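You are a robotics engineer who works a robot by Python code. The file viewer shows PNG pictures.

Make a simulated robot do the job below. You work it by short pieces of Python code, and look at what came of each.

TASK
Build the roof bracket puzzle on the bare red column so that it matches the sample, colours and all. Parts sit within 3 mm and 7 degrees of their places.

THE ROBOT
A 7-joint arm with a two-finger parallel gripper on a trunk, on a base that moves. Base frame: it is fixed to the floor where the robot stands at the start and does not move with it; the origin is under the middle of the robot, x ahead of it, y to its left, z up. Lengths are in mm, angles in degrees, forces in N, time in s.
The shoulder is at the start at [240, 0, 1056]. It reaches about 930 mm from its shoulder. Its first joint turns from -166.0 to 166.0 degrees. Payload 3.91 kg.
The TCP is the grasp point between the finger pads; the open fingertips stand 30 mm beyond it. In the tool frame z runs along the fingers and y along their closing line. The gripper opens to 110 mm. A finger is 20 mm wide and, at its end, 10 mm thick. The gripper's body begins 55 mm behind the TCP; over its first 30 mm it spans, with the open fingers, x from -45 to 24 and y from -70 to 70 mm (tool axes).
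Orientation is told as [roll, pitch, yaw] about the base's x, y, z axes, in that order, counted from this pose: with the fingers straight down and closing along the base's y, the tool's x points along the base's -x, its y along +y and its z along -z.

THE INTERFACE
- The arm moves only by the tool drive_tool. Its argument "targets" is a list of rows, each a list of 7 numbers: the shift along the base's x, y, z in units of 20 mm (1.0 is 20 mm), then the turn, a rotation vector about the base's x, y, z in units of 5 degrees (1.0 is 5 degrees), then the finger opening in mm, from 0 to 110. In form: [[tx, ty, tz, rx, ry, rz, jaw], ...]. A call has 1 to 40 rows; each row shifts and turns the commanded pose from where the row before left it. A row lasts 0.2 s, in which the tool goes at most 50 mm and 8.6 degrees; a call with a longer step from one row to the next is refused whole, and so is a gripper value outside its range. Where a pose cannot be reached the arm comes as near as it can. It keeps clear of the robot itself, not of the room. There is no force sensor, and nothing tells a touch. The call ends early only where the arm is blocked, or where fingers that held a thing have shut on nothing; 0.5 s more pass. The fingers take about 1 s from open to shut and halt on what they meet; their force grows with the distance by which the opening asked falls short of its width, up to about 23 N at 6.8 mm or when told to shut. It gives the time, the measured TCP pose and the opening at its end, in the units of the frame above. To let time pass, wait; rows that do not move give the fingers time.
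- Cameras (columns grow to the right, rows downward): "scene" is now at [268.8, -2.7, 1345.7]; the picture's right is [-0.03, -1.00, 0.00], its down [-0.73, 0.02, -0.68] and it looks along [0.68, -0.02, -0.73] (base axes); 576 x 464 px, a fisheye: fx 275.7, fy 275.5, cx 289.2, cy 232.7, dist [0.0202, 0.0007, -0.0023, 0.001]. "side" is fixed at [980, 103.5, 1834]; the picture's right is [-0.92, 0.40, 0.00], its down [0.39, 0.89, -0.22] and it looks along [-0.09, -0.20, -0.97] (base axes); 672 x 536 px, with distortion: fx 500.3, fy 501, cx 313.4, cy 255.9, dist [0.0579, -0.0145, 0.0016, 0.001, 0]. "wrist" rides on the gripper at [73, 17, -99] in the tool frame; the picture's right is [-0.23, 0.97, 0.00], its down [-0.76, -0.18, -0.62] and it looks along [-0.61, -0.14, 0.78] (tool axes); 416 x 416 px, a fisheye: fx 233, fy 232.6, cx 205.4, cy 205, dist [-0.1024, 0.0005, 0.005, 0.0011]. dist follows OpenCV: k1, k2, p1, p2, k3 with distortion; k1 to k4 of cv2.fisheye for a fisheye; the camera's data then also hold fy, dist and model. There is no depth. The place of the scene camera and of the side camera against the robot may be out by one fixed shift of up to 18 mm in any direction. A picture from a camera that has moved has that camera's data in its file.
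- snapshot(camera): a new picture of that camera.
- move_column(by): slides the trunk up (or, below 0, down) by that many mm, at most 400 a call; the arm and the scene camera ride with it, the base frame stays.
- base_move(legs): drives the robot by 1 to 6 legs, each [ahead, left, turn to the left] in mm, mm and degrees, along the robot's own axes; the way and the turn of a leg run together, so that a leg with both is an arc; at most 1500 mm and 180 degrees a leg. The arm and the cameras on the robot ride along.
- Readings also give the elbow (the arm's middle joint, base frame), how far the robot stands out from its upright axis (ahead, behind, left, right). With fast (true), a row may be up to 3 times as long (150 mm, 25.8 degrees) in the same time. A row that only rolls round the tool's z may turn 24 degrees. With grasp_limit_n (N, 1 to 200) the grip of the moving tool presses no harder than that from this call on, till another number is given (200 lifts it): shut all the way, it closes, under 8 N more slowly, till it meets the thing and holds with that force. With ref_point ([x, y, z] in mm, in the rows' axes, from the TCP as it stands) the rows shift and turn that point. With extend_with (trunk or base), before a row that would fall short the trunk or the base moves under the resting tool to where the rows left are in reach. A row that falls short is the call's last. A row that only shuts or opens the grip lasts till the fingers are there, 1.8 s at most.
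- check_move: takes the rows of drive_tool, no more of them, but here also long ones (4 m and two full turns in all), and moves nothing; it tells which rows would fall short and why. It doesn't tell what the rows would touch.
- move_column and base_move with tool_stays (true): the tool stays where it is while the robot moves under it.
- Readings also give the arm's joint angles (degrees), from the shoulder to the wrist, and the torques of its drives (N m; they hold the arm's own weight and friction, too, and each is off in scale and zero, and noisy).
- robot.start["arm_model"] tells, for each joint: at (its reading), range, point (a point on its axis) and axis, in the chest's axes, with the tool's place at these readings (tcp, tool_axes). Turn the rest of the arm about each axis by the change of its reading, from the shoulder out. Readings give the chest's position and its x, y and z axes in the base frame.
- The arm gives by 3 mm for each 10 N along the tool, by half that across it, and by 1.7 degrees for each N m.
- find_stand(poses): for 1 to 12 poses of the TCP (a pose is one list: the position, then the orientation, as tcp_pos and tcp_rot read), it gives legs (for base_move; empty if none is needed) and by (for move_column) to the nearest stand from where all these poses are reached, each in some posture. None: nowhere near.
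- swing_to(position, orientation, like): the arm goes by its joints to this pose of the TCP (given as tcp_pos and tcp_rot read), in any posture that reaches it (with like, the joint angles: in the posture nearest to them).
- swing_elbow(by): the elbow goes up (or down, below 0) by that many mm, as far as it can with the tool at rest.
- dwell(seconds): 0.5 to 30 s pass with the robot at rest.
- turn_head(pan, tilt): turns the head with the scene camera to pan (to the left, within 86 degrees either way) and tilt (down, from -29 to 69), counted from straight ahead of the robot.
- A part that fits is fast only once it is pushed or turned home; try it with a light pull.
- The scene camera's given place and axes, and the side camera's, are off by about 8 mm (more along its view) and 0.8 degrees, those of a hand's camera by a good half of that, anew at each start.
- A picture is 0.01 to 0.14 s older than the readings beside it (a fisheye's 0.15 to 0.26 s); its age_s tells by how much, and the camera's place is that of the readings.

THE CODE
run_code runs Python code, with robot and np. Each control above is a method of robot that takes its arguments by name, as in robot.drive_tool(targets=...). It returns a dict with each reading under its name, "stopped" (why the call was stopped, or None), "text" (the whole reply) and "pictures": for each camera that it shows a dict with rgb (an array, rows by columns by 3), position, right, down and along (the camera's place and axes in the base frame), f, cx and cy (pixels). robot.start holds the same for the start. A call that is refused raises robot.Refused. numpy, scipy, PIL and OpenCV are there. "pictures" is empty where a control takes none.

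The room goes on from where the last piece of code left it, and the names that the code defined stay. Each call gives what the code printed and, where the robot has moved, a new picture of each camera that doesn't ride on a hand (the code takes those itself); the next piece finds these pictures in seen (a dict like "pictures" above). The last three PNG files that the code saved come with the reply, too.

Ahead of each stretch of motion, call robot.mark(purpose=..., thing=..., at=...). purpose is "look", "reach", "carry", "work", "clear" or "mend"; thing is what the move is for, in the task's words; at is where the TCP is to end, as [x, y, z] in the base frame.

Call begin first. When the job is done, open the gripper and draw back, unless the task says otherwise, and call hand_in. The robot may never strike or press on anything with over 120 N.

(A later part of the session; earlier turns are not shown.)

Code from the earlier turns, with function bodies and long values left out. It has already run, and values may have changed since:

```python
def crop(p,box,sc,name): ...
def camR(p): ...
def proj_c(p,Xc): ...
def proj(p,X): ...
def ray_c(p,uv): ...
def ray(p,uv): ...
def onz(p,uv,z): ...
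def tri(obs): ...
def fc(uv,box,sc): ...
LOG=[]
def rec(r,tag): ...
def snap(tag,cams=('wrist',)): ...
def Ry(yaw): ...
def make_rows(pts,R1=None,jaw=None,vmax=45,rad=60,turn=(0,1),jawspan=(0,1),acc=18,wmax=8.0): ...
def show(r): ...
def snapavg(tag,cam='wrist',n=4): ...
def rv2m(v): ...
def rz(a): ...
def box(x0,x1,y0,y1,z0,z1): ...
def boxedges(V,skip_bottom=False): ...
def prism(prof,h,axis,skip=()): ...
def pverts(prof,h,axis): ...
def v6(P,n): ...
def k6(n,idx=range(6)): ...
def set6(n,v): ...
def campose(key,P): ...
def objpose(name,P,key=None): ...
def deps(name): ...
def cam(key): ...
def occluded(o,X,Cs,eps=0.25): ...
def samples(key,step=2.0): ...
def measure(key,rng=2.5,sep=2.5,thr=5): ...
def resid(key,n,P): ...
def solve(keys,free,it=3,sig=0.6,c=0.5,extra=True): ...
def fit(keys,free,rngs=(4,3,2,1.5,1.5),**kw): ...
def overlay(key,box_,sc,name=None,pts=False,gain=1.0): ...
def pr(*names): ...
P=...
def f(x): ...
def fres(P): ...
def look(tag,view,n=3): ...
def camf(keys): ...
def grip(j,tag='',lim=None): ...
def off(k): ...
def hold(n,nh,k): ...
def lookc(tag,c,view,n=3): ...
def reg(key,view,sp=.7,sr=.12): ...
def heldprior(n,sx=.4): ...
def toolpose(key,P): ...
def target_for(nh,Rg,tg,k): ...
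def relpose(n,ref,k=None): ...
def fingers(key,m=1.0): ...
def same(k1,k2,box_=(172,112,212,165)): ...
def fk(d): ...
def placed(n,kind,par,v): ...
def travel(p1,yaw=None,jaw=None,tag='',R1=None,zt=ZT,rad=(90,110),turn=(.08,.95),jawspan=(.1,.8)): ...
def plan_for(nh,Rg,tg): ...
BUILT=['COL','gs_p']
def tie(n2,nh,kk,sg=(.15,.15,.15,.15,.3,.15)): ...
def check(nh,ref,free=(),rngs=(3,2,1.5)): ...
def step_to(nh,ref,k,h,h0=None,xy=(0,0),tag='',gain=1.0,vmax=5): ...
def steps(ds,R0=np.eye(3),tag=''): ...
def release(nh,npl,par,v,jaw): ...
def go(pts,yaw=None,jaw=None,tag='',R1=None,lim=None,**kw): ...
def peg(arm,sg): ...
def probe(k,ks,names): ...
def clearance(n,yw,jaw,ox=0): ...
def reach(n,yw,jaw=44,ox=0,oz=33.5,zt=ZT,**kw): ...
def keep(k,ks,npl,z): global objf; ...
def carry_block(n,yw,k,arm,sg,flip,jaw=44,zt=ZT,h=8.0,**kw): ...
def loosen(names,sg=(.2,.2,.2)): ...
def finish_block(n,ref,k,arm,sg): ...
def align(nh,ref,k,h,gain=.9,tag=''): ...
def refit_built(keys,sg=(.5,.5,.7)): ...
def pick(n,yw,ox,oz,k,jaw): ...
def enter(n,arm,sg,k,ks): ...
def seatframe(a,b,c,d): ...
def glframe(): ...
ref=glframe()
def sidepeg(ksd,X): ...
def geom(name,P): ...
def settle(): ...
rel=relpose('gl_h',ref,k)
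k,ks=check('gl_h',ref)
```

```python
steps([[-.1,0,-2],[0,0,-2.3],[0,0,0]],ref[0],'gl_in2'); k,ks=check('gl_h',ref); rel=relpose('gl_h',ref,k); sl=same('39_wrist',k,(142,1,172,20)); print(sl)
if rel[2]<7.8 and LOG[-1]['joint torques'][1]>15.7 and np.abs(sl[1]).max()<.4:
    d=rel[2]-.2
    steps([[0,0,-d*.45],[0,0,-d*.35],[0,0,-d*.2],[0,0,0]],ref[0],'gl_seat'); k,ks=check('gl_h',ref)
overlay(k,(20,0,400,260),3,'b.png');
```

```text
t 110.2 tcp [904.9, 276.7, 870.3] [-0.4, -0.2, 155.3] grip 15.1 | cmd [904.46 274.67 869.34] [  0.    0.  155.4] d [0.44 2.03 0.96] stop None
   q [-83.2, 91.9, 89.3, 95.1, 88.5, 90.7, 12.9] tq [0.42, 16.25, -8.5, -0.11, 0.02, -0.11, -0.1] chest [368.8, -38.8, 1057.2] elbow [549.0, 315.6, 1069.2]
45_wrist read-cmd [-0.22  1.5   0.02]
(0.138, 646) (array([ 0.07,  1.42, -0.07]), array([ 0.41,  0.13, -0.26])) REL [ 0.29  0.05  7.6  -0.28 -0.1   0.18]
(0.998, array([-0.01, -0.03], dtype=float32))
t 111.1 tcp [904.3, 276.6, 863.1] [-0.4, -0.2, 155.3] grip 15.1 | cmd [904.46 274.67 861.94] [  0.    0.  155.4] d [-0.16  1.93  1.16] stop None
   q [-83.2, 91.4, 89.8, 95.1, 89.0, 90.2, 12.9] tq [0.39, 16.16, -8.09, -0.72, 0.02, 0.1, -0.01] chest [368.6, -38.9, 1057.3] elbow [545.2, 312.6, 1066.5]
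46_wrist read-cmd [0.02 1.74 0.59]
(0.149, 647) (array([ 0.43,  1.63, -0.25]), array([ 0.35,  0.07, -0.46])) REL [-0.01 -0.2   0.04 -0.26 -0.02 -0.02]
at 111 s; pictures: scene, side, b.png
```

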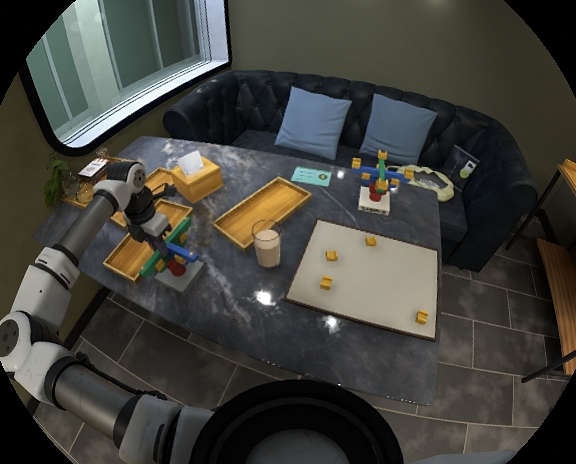

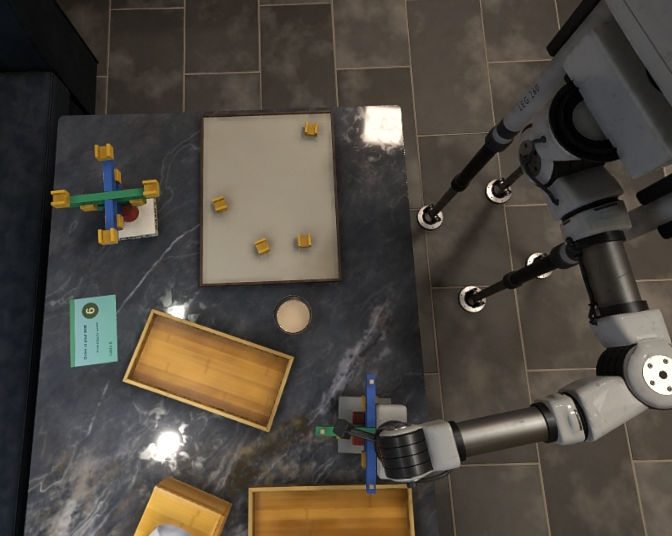

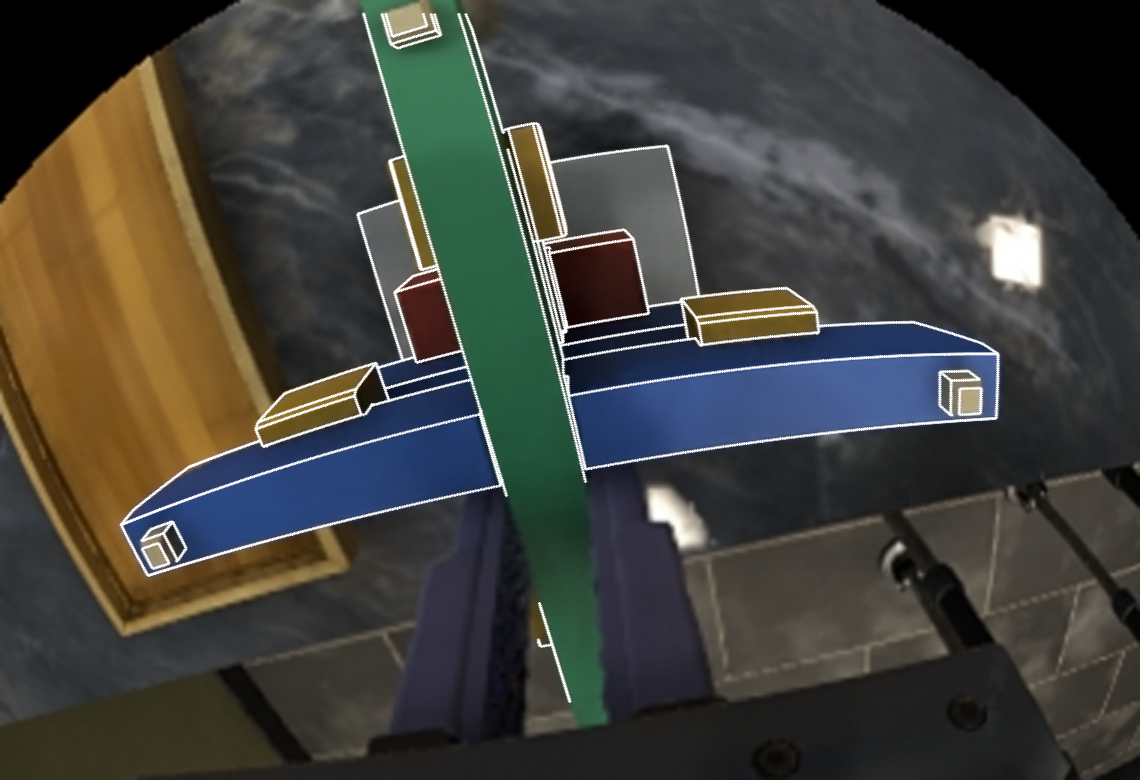

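```python
k,ks=release('gl_h','gl_p','COL',[.2,-.1,35.8,0,0,0],36)
assert abs(P['gl_p.2']-36)<1.2
keep(k,ks,'gl_p',36); P['gl_p.3']=P['gl_p.4']=0.; P['gl_p.2']=P['bl_p.2']=35.9; refit_built([k,ks],(.2,.2,.3))
overlay(k,(20,0,400,260),3,'b.png')
THING=['yellow block']
k=reach('B4',P['B4.5']+180+.4,jaw=44,zt=935,rad=(55,85))
ksd=lookc('B4a','side',BUILT); overlay(ksd,(305,365,435,500),7,'c.png');
```

```text
t 111.9 tcp [904.7, 275.6, 863.0] [-0.4, -0.2, 154.8] grip 36.3 | cmd [904.46 274.67 861.94] [  0.    0.  155.4] d [0.24 0.93 1.06] stop None
   q [-83.2, 91.4, 89.8, 95.1, 89.0, 90.2, 13.4] tq [0.08, 16.79, -8.65, -0.04, 0.0, 0.05, -0.05] chest [368.7, -38.8, 1057.2] elbow [545.2, 312.6, 1066.5]
47_wrist read-cmd [-0.14  0.87  0.63]
(0.155, 681)
(array([ 0.52,  1.85, -1.41]), array([ 0.26,  0.12, -0.86]))
gl_p [ 0.28 -0.04 35.55 -0.1  -0.06  0.04] sd [0.53 0.15 0.52 0.24 0.37 0.09]
(0.126, 673)
   gs_p [ 0.2  -0.09  0.    0.06] in column frame [ 0.2  -0.09  0.    0.06]
   bs_p [-0.03 -0.23 -0.06 90.37] in column frame [-0.03 -0.23 -0.06 90.37]
   B7_p [-49.7    0.22  24.48  -0.08] in column frame [  0.07 -49.93  24.42  90.28]
   B3_p [49.8  -0.25 24.02  0.08] in column frame [-0.1  49.57 23.96 90.44]
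   B0_p [-50.08  -0.09  24.02  -0.35] in column frame [-49.88  -0.24  24.01  -0.29]
   B5_p [50.08  0.01 24.   -0.4 ] in column frame [50.28 -0.04 24.01 -0.34]
   bl_p [ 0.15 -0.36 35.9  90.12] in column frame [ 0.15 -0.36 35.9  90.12]
   gl_p [ 0.27 -0.16 35.9   0.18] in column frame [ 0.27 -0.16 35.9   0.18]
clear [('B6', 63.4), ('B2', 88.6)]
16 every row is in reach min z near glass 928.6285872886968
t 115.6 tcp [975.8, -172.4, 770.5] [-0.4, -0.2, -179.0] grip 44.2 | cmd [ 975.24 -173.42  769.95] [   0.      0.   -178.74] d [0.56 1.02 0.55] stop None
   q [-32.8, 89.5, 101.3, 96.3, 91.7, 79.3, -64.6] tq [-0.08, 17.33, -8.19, -0.49, 0.04, -0.03, -0.1] chest [367.5, -39.9, 1055.2] elbow [789.7, 126.8, 1044.2]
B4a_wrist read-cmd [ 0.57  1.18 -0.34]
(0.139, 190) (array([ 0.94,  0.82, -0.55]), array([ 0.38,  0.24, -0.26])) change [-0.09  0.02  0.    0.    0.   -0.11]
at 116 s; pictures: scene, side, b.png, a.png, c.png
```

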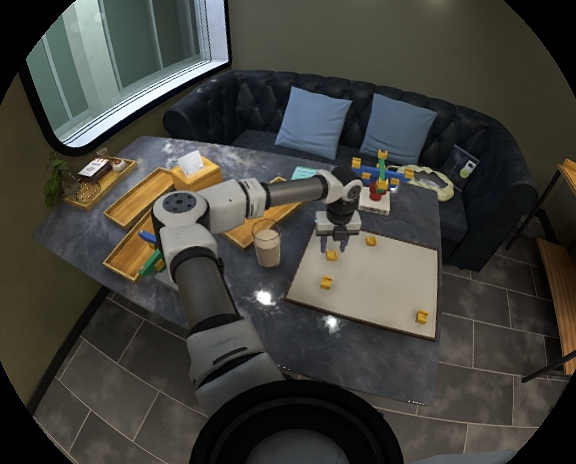

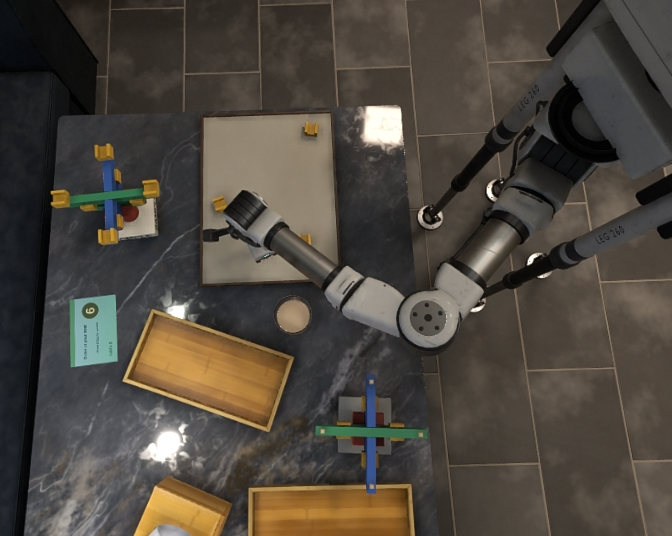

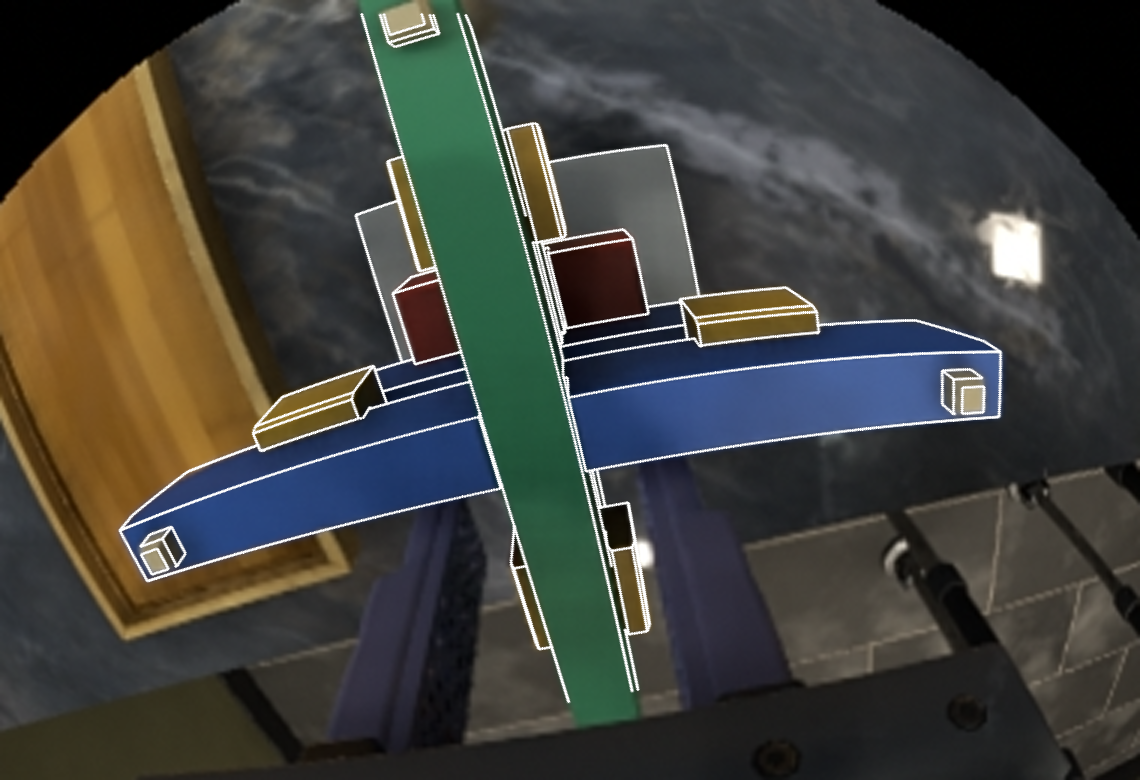

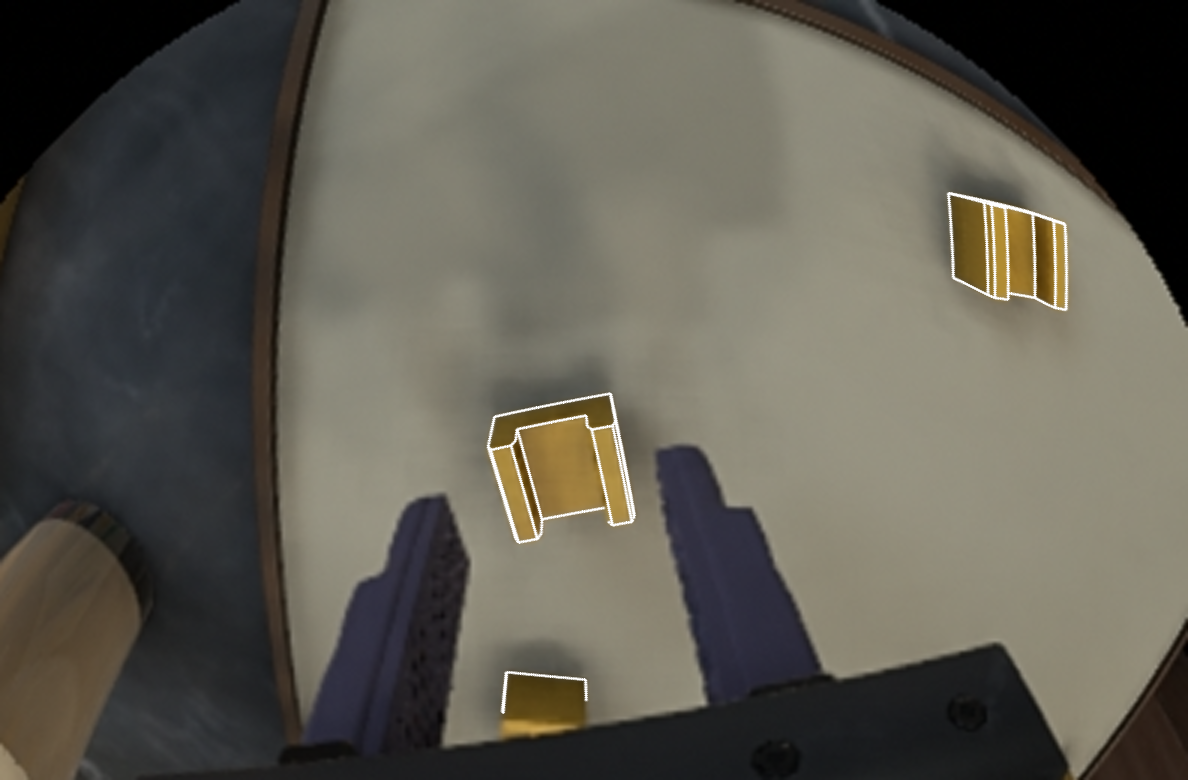

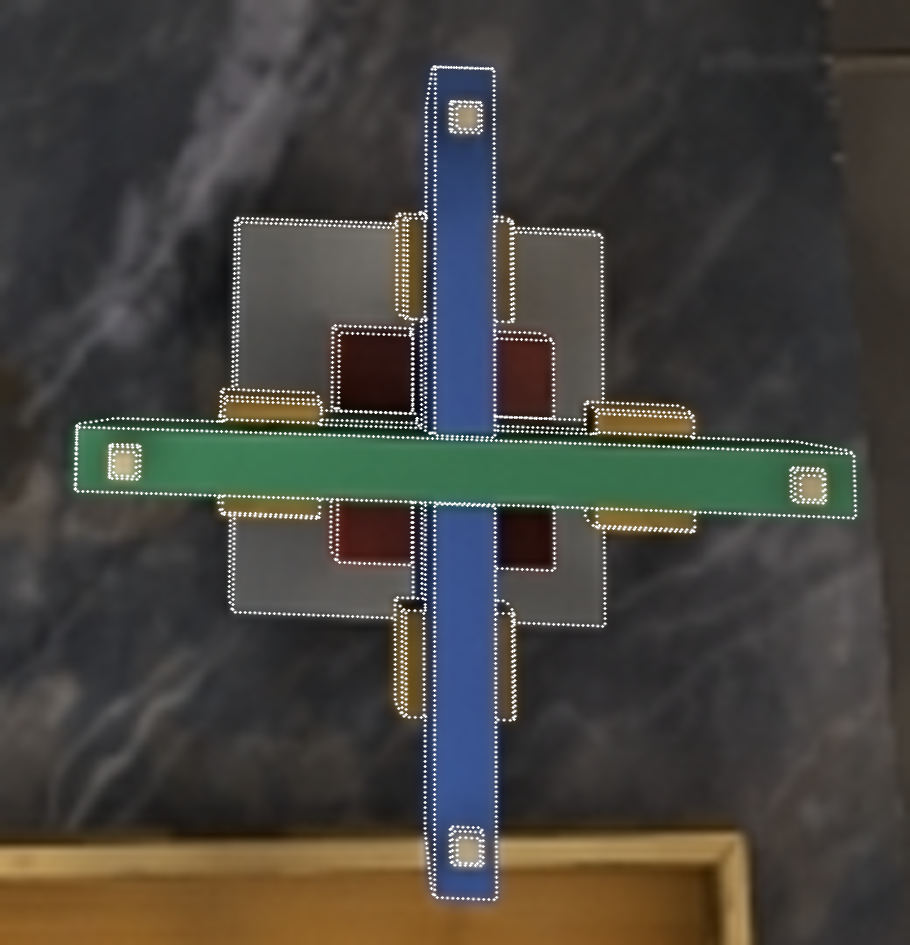

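```python
def step_to(nh,ref,k,h,h0=None,xy=(0,0),tag='',gain=1.0,vmax=3):
    rel=relpose(nh,ref,k); d=[gain*(xy[0]-rel[0]),gain*(xy[1]-rel[1])]
    if h0 is None: ds=[[*d,h-rel[2]]]
    else:
        h0=min(h0,rel[2]); n=int(np.ceil(abs(h0-h)/vmax)); ds=[[*d,h0-rel[2]]]+[[0,0,(h-h0)/n]]*n
    return steps(ds+([[0,0,0]] if 'seat' not in tag else []),ref[0],tag)
def enter(n,arm,sg,k,ks):
    fit([k,ks],k6(k)+k6(ks)+loosen([arm],(.15,.15,.15)),rngs=(1.5,),extra=False); pr(arm); ref=peg(arm,sg); rel=relpose(n+'_h',ref,k); print(rel)
    if np.abs(rel[:2]).max()>1.3:
        step_to(n+'_h',ref,k,9.0,tag=n+'_mouth',gain=.8); k,ks=check(n+'_h',ref); rel=relpose(n+'_h',ref,k)
    if np.abs(rel[:2]).max()<=1.3:
        step_to(n+'_h',ref,k,3.5,h0=8.5,tag=n+'_in',gain=.75); k,ks=check(n+'_h',ref); probe(k,ks,[arm])
    overlay(k,(20,0,400,260),3,'b.png'); overlay(ks,(120,200,220,300),7,'c.png'); return k,ks,ref
k,ks,ref=carry_block('B4',P['B4.5']+180+.3,k,'gl_p',-1,180.5,jaw=44,zt=940,h=11,rad=(85,45))
```

```text
t 116.8 tcp [975.6, -172.1, 740.3] [-0.4, -0.2, -179.1] grip 44.2 | cmd [ 974.2  -174.22  740.25] [   0.      0.   -178.96] d [1.4  2.12 0.05] stop None
   q [-32.1, 87.3, 103.7, 95.3, 94.0, 77.2, -64.8] tq [0.63, 16.72, -8.38, -0.01, 0.12, -0.01, -0.1] chest [367.5, -39.9, 1055.2] elbow [790.9, 123.1, 1030.9]
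t 117.8 tcp [976.5, -172.2, 740.7] [-0.5, -0.3, -179.4] grip 29.6 | cmd [ 974.2  -174.22  740.25] [   0.      0.   -178.96] d [2.3  2.02 0.45] stop None
   q [-32.3, 87.4, 103.7, 95.3, 94.0, 77.1, -64.3] tq [-0.41, 16.69, -8.16, 0.16, 0.01, 0.01, -0.07] chest [367.5, -39.9, 1055.2] elbow [787.3, 123.6, 1031.9]
B4g_wrist read-cmd [ 1.35  1.44 -0.09]
(0.161, 212)
moved [0.03 1.16 0.   0.   0.   0.25] (array([ 1.04,  1.76, -0.77]), array([ 0.48,  0.32, -0.56]))
B4_h [ -0.1    0.05 -33.03   0.     0.     0.51] sd [0 0 0 0 0 0]
17 every row is in reach min z near glass 920.3482028323068
t 121.6 tcp [841.9, 304.9, 887.0] [-0.3, -0.2, 154.4] grip 29.6 | cmd [842.93 305.17 886.44] [  0.     0.   154.76] d [-1.03 -0.27  0.56] stop None
   q [-93.3, 91.9, 86.5, 101.7, 87.8, 93.1, 17.2] tq [-0.01, 16.05, -8.44, -0.19, 0.06, -0.11, -0.05] chest [367.5, -39.9, 1055.6] elbow [482.5, 321.5, 1070.0]
48_wrist read-cmd [-0.68  0.31 -0.9 ]
(0.129, 605) (array([-0.02,  1.28, -0.59]), array([ 0.23, -0.  , -0.49])) REL [ -0.69   0.78  10.45  -0.21  -0.1  179.55]
B4_h [ -0.09  -0.05 -32.99   0.    -0.01   0.05] sd [0.17 0.09 0.29 0.1  0.46 0.25]
at 122 s; pictures: scene, side, a.png, b.png
```

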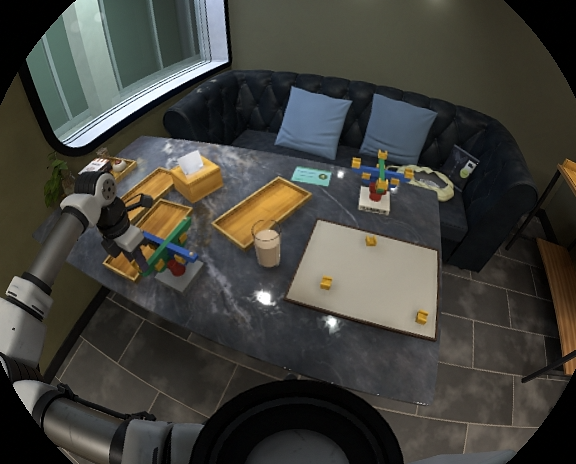

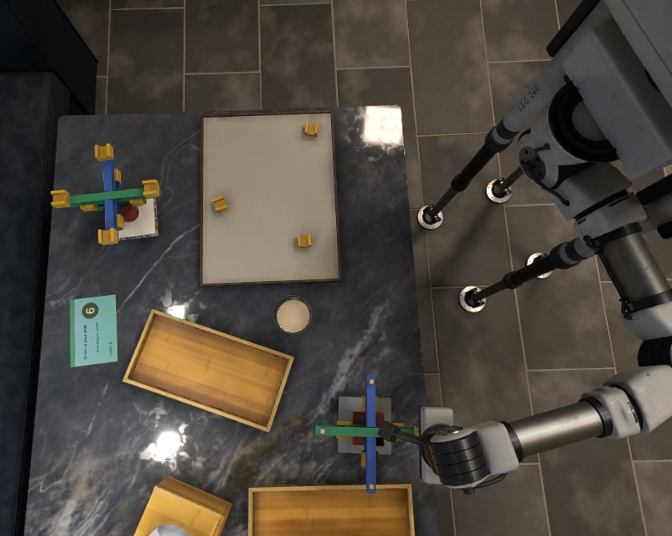

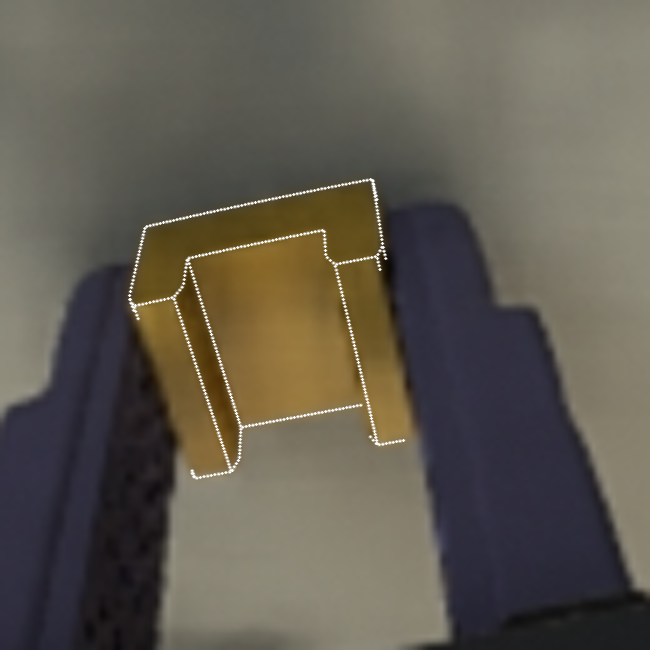

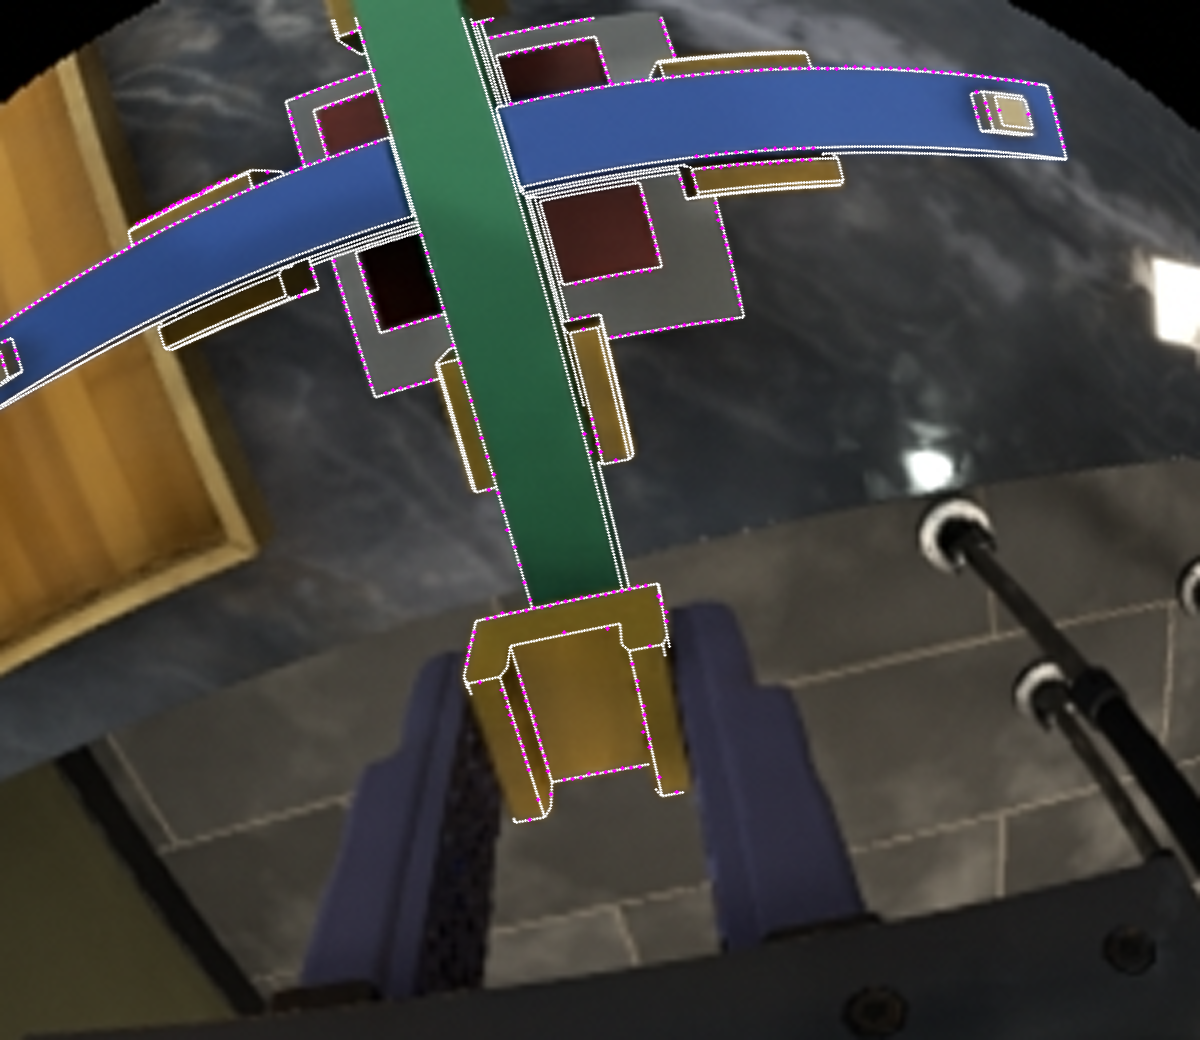

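```python
k,ks,ref=enter('B4','gl_p',-1,k,ks)
```

```text
gl_p [ 0.27 -0.24 35.9   0.    0.    0.17] sd [0.15 0.1  0.52 0.24 0.37 0.1 ]
[ -0.69   0.8   10.43  -0.23  -0.11 179.57]
t 122.5 tcp [843.2, 305.6, 879.4] [-0.3, -0.2, 154.4] grip 29.6 | cmd [843.14 304.41 879.51] [  0.     0.   154.76] d [ 0.06  1.19 -0.11] stop None
   q [-93.2, 91.4, 87.1, 101.6, 88.4, 92.6, 17.2] tq [0.44, 15.64, -8.65, -0.6, 0.1, -0.09, -0.1] chest [367.6, -39.9, 1055.6] elbow [485.2, 321.7, 1065.9]
49_wrist read-cmd [-0.31  0.99 -0.8 ]
(0.135, 605) (array([ 0.32,  1.29, -0.37]), array([ 0.27, -0.02, -0.44])) REL [  0.13   0.42   3.74  -0.25  -0.11 179.62]
  change gl_p [-0.03 -0.1   0.22 -0.03 -0.28 -0.22]
at 123 s; pictures: scene, side, b.png, c.png
```

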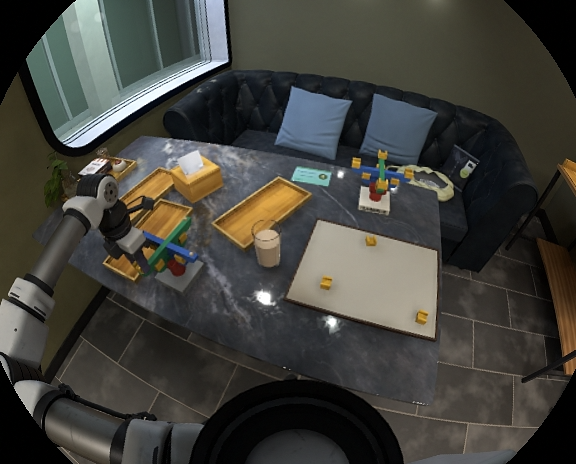

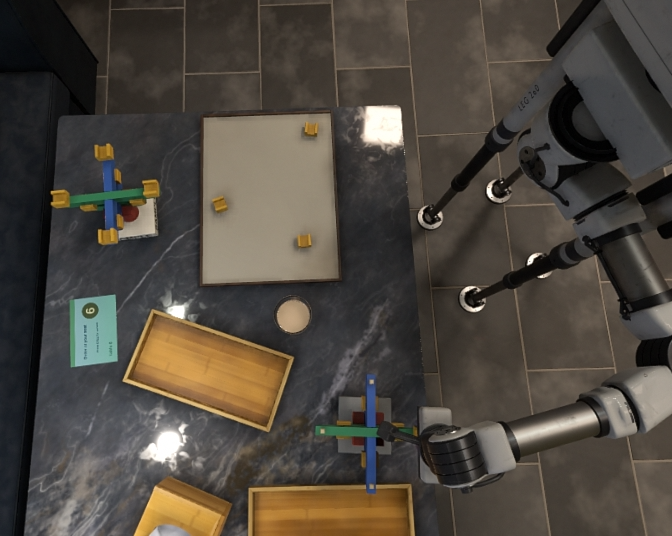

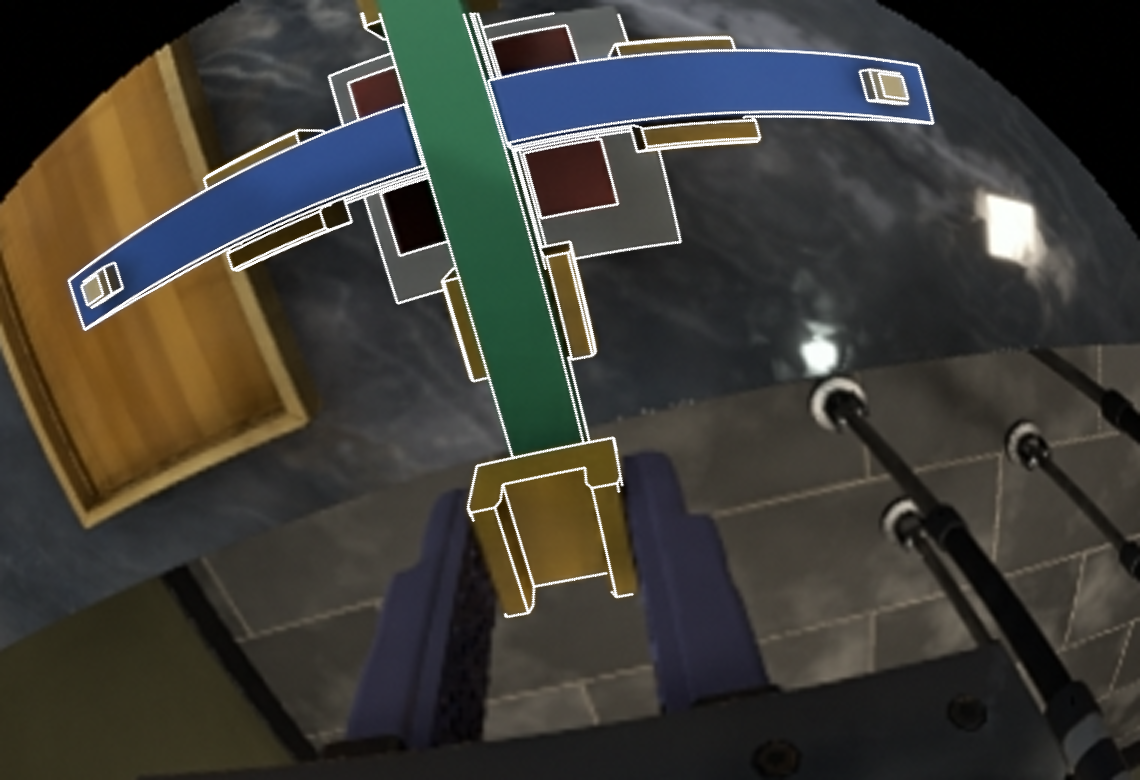

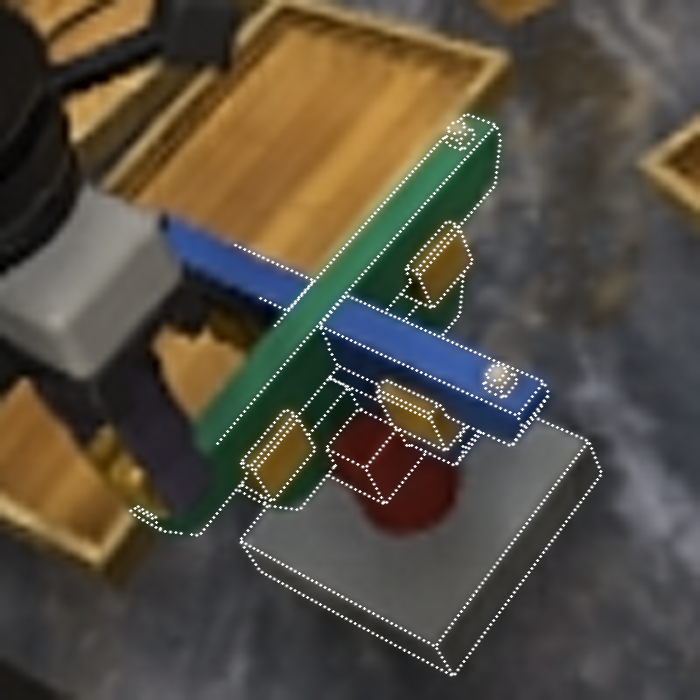

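```python
k,ks=finish_block('B4',ref,k,'gl_p',-1)
refit_built([k,ks],(.2,.2,.3))
k=reach('B6',P['B6.5']+.4,jaw=44,zt=940,rad=(38,90),turn=(.1,.92))
```

```text
t 123.0 tcp [844.0, 305.4, 877.2] [-0.3, -0.2, 154.4] grip 29.6 | cmd [842.99 304.24 876.78] [  0.     0.   154.76] d [1.01 1.16 0.42] stop None
   q [-93.2, 91.3, 87.3, 101.6, 88.6, 92.5, 17.2] tq [-0.07, 15.61, -8.36, -0.05, 0.05, -0.03, -0.09] chest [367.5, -39.9, 1055.6] elbow [485.4, 320.7, 1067.8]
t 123.8 tcp [844.0, 305.3, 877.3] [-0.3, -0.2, 154.4] grip 43.7 | cmd [842.99 304.24 876.78] [  0.     0.   154.76] d [1.01 1.06 0.52] stop None
   q [-93.2, 91.3, 87.3, 101.6, 88.6, 92.5, 17.2] tq [0.09, 15.53, -8.83, -0.17, -0.01, 0.0, -0.08] chest [367.5, -39.9, 1055.6] elbow [485.4, 320.7, 1067.8]
50_wrist read-cmd [0.4  1.24 0.02]
(0.144, 647)
(array([ 0.58,  1.4 , -1.15]), array([ 0.31, -0.01, -0.45]))
B4_p [-89.82   0.35  23.68  -0.02   0.1    0.27] sd [0.3  0.15 0.48 0.27 0.44 0.4 ]
(0.146, 649)
B4_p [-90.01   0.35  23.43  -0.23   0.5    0.31] sd [0.37 0.2  0.54 0.58 0.84 0.42]
(0.131, 639)
   gs_p [ 0.25 -0.07  0.    0.09] in column frame [ 0.25 -0.07  0.    0.09]
   bs_p [ 0.07 -0.22 -0.06 90.18] in column frame [ 0.07 -0.22 -0.06 90.18]
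   B7_p [-49.68   0.2   24.48  -0.11] in column frame [  0.03 -49.9   24.42  90.08]
   B3_p [49.79 -0.34 24.02  0.05] in column frame [ 0.25 49.57 23.96 90.24]
   B0_p [-50.    -0.05  24.02  -0.28] in column frame [-49.76  -0.2   24.01  -0.19]
   B5_p [50.05  0.02 24.   -0.39] in column frame [50.3   0.03 24.01 -0.3 ]
   bl_p [ 0.31 -0.39 35.9  90.25] in column frame [ 0.31 -0.39 35.9  90.25]
   gl_p [ 0.27 -0.21 35.9   0.1 ] in column frame [ 0.27 -0.21 35.9   0.1 ]
   B4_p [-89.67   0.25  23.92   0.27] in column frame [-89.4   -0.12  59.82   0.36]
clear [('B2', 161.0), ('B1', 247.9)]
16 every row is in reach min z near glass 930.9898679512487
t 127.5 tcp [881.7, -144.9, 770.8] [-0.4, -0.2, 71.1] grip 43.7 | cmd [ 882.71 -147.    769.95] [ 0.    0.   71.32] d [-1.01  2.1   0.85] stop None
   q [-44.3, 86.4, 100.5, 117.5, 98.6, 82.3, 35.0] tq [-0.18, 13.59, -8.22, 0.61, 0.03, 0.0, -0.07] chest [367.5, -39.9, 1055.3] elbow [747.8, 188.0, 1028.4]
B6a_wrist read-cmd [-1.05  1.37 -0.39]
(0.153, 97) (array([-0.51,  1.11, -0.84]), array([ 0.1 , -0.43, -0.43])) change [-0.14  0.02  0.    0.    0.    0.05]
at 128 s; pictures: scene, side, c.png, a.png
```

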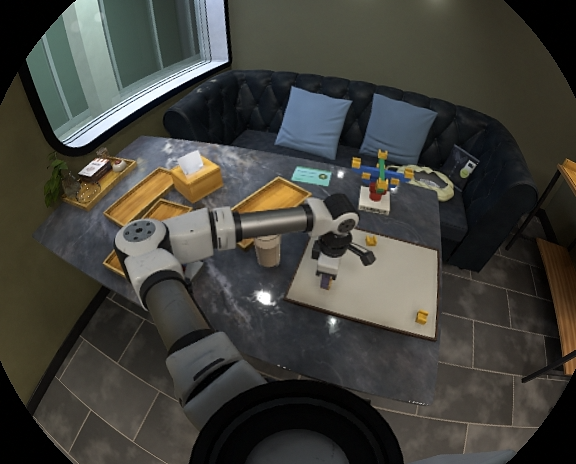

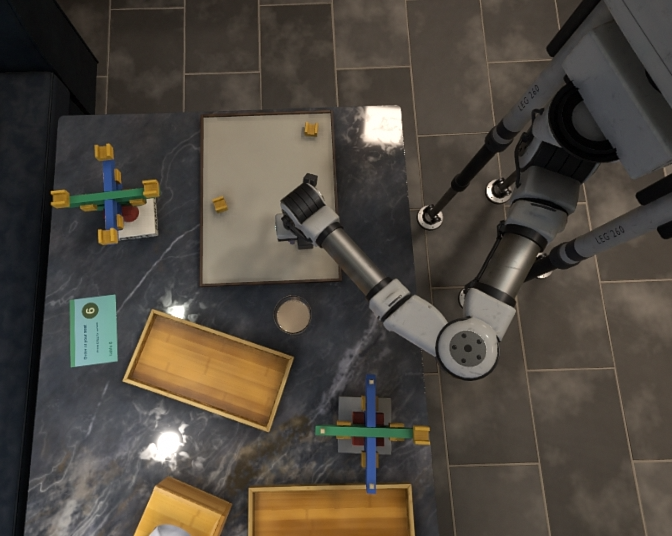

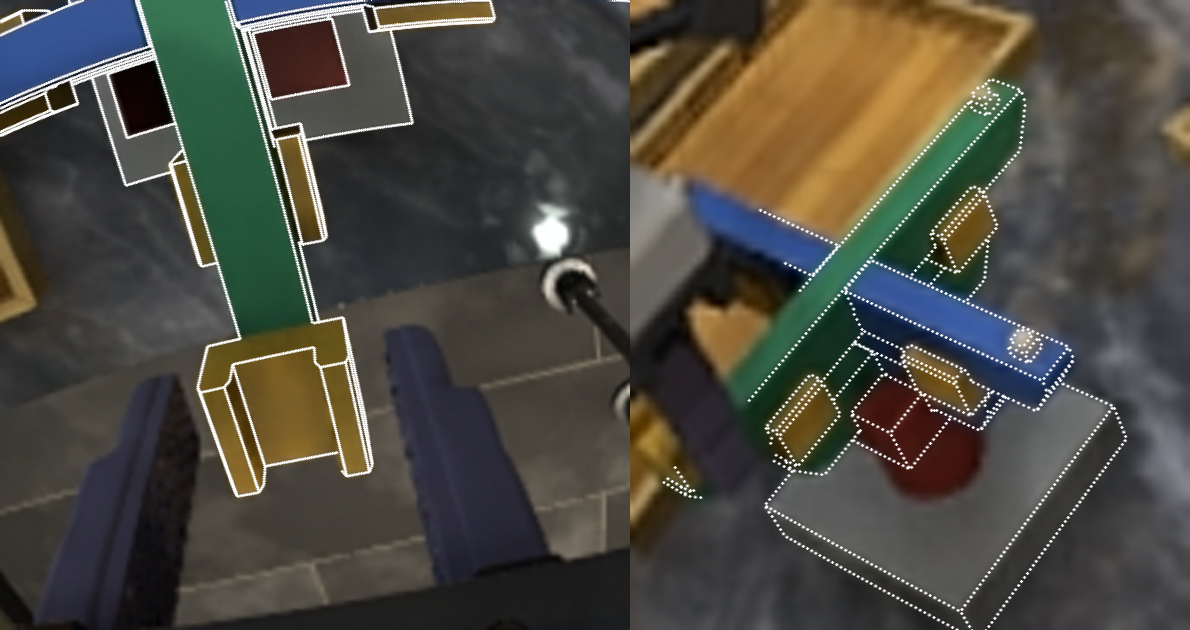

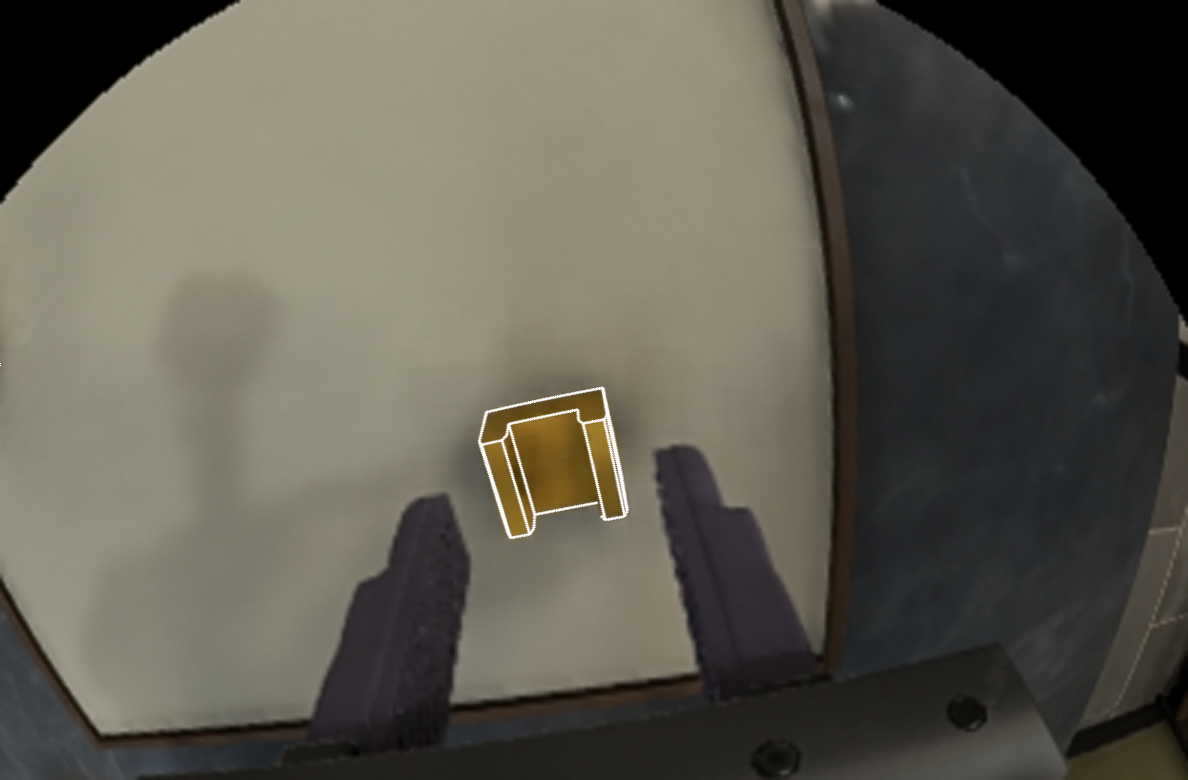

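```python
k,ks,ref=carry_block('B6',P['B6.5']+.4,k,'gl_p',1,180.5,jaw=44,zt=940,h=11,rad=(85,45))
```

```text
t 128.7 tcp [883.9, -146.4, 740.3] [-0.4, -0.2, 71.1] grip 43.7 | cmd [ 883.08 -148.1   740.25] [ 0.    0.   71.37] d [0.82 1.7  0.05] stop None
   q [-43.9, 83.8, 103.3, 116.1, 102.0, 80.8, 35.2] tq [0.97, 13.54, -7.17, 0.71, 0.11, -0.06, -0.11] chest [367.5, -39.9, 1055.2] elbow [748.5, 181.9, 1007.9]
t 129.8 tcp [884.0, -146.5, 740.2] [-0.4, -0.2, 71.1] grip 29.5 | cmd [ 883.08 -148.1   740.25] [ 0.    0.   71.37] d [ 0.92  1.6  -0.05] stop None
   q [-43.9, 83.8, 103.3, 116.0, 102.0, 80.8, 35.1] tq [0.36, 13.75, -8.19, 1.0, -0.01, 0.06, -0.04] chest [367.5, -39.9, 1055.2] elbow [748.5, 181.9, 1007.9]
B6g_wrist read-cmd [ 0.61  2.2  -0.  ]
(0.169, 71)
moved [ 1.08 -0.73  0.    0.    0.    0.25] (array([ 0.39,  2.03, -0.59]), array([ 0.05, -0.44, -0.34]))
B6_h [ -0.19   0.05 -33.21   0.     0.     0.19] sd [0 0 0 0 0 0]
15 every row is in reach min z near glass 919.0486515129562
t 133.3 tcp [1007.2, 230.2, 886.2] [-0.2, -0.2, 154.9] grip 29.5 | cmd [1005.5   228.33  886.63] [  0.     0.   154.98] d [ 1.7   1.87 -0.43] stop None
   q [-65.7, 93.2, 88.7, 78.5, 87.3, 92.0, 12.4] tq [0.31, 18.76, -8.63, -0.44, 0.13, -0.09, -0.06] chest [369.2, -39.3, 1056.8] elbow [644.8, 274.5, 1076.3]
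51_wrist read-cmd [ 0.76  1.15 -1.  ]
(0.149, 416) (array([ 0.57,  1.75, -0.54]), array([ 0.16,  0.13, -0.36])) REL [  -0.43    1.43   10.45   -0.08   -0.25 -180.  ]
B6_h [ -0.16  -0.08 -33.23   0.01  -0.06   0.05] sd [0.17 0.08 0.28 0.1  0.41 0.24]
at 133 s; pictures: scene, side, a.png, b.png
```

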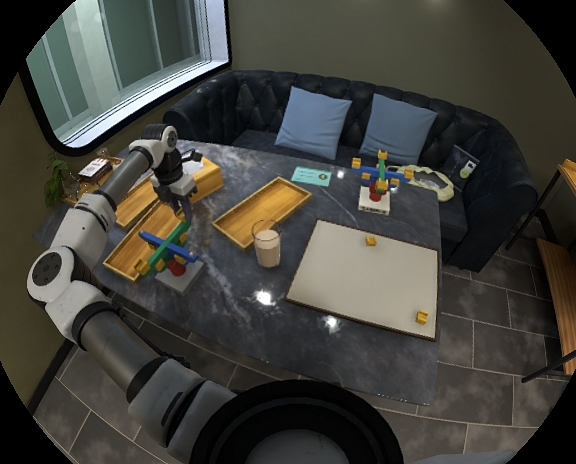

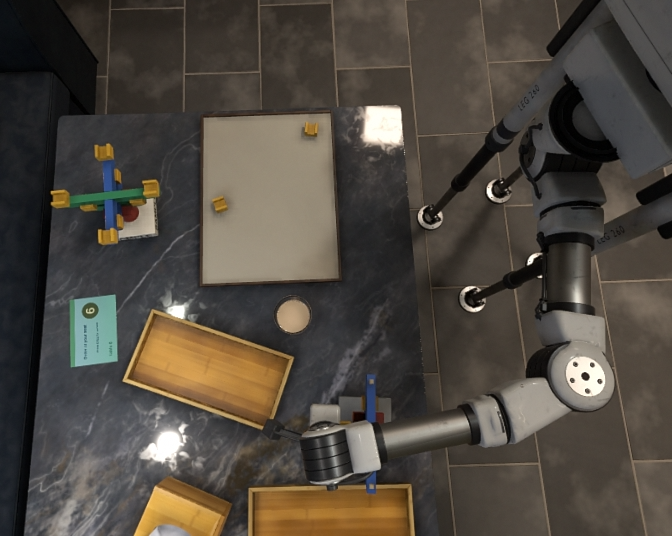

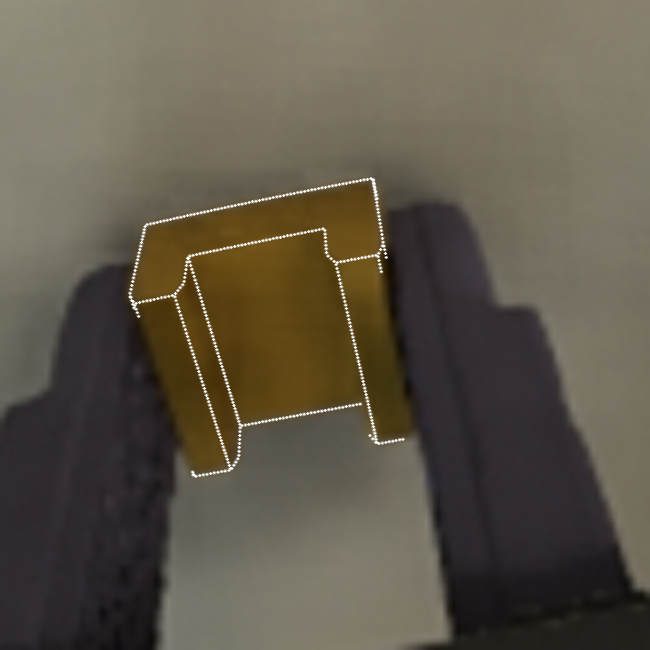

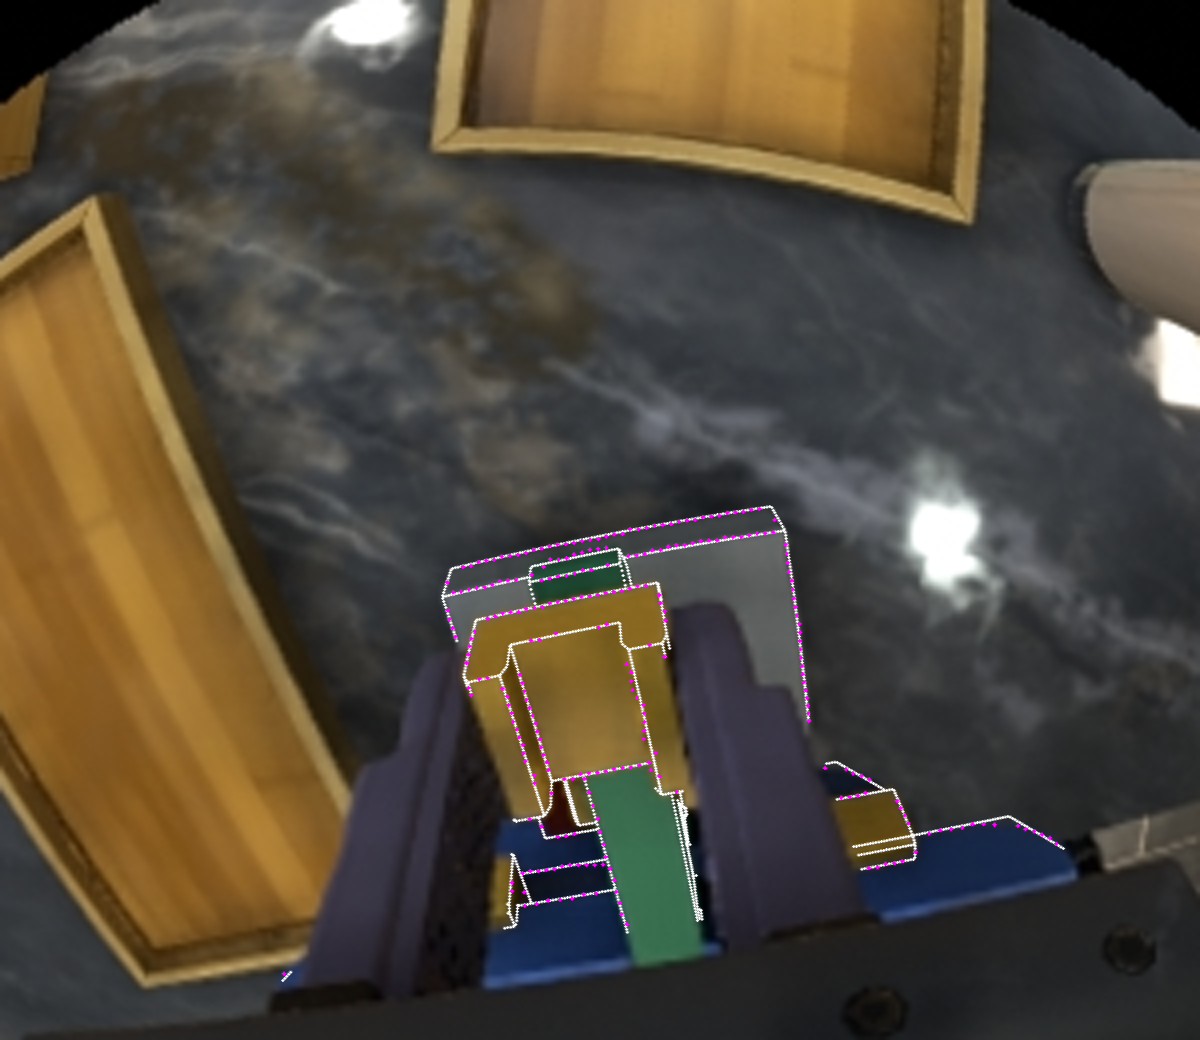

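```python
k,ks,ref=enter('B6','gl_p',1,k,ks)
```

```text
gl_p [ 0.27 -0.26 35.9   0.    0.    0.07] sd [0.14 0.13 0.8  0.47 0.77 0.13]
[  -0.45    1.46   10.43   -0.09   -0.25 -179.98]
t 133.8 tcp [1006.6, 228.2, 885.0] [-0.3, 0.0, 154.7] grip 29.5 | cmd [1005.33  227.12  885.19] [  0.     0.   154.98] d [ 1.27  1.08 -0.19] stop None
   q [-65.6, 93.1, 88.8, 78.7, 87.4, 91.9, 12.3] tq [0.58, 18.56, -7.85, 0.0, 0.08, -0.02, -0.05] chest [369.3, -39.3, 1056.8] elbow [647.9, 274.8, 1077.6]
52_wrist read-cmd [ 0.75  0.88 -0.72]
(0.142, 403) (array([ 0.58,  1.72, -0.23]), array([ 0.2 ,  0.02, -0.4 ])) REL [ -0.01   0.37   9.33  -0.16  -0.16 179.99]
t 134.7 tcp [1007.8, 228.4, 879.2] [-0.2, 0.0, 154.7] grip 29.5 | cmd [1005.21  226.86  879.37] [  0.     0.   154.98] d [ 2.59  1.54 -0.17] stop None
   q [-65.7, 92.7, 89.2, 78.7, 87.7, 91.5, 12.3] tq [0.22, 18.29, -7.97, -0.54, 0.1, -0.12, -0.08] chest [369.3, -39.3, 1056.8] elbow [646.2, 273.7, 1075.6]
53_wrist read-cmd [ 1.56  1.32 -0.45]
(0.151, 397) (array([ 1.61,  1.  , -0.1 ]), array([ 0.22,  0.22, -0.38])) REL [   1.13   -0.16    3.63   -0.09   -0.35 -179.99]
  change gl_p [-0.35 -0.06  0.29  0.01 -0.41 -0.14]
at 135 s; pictures: scene, side, b.png, c.png
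```

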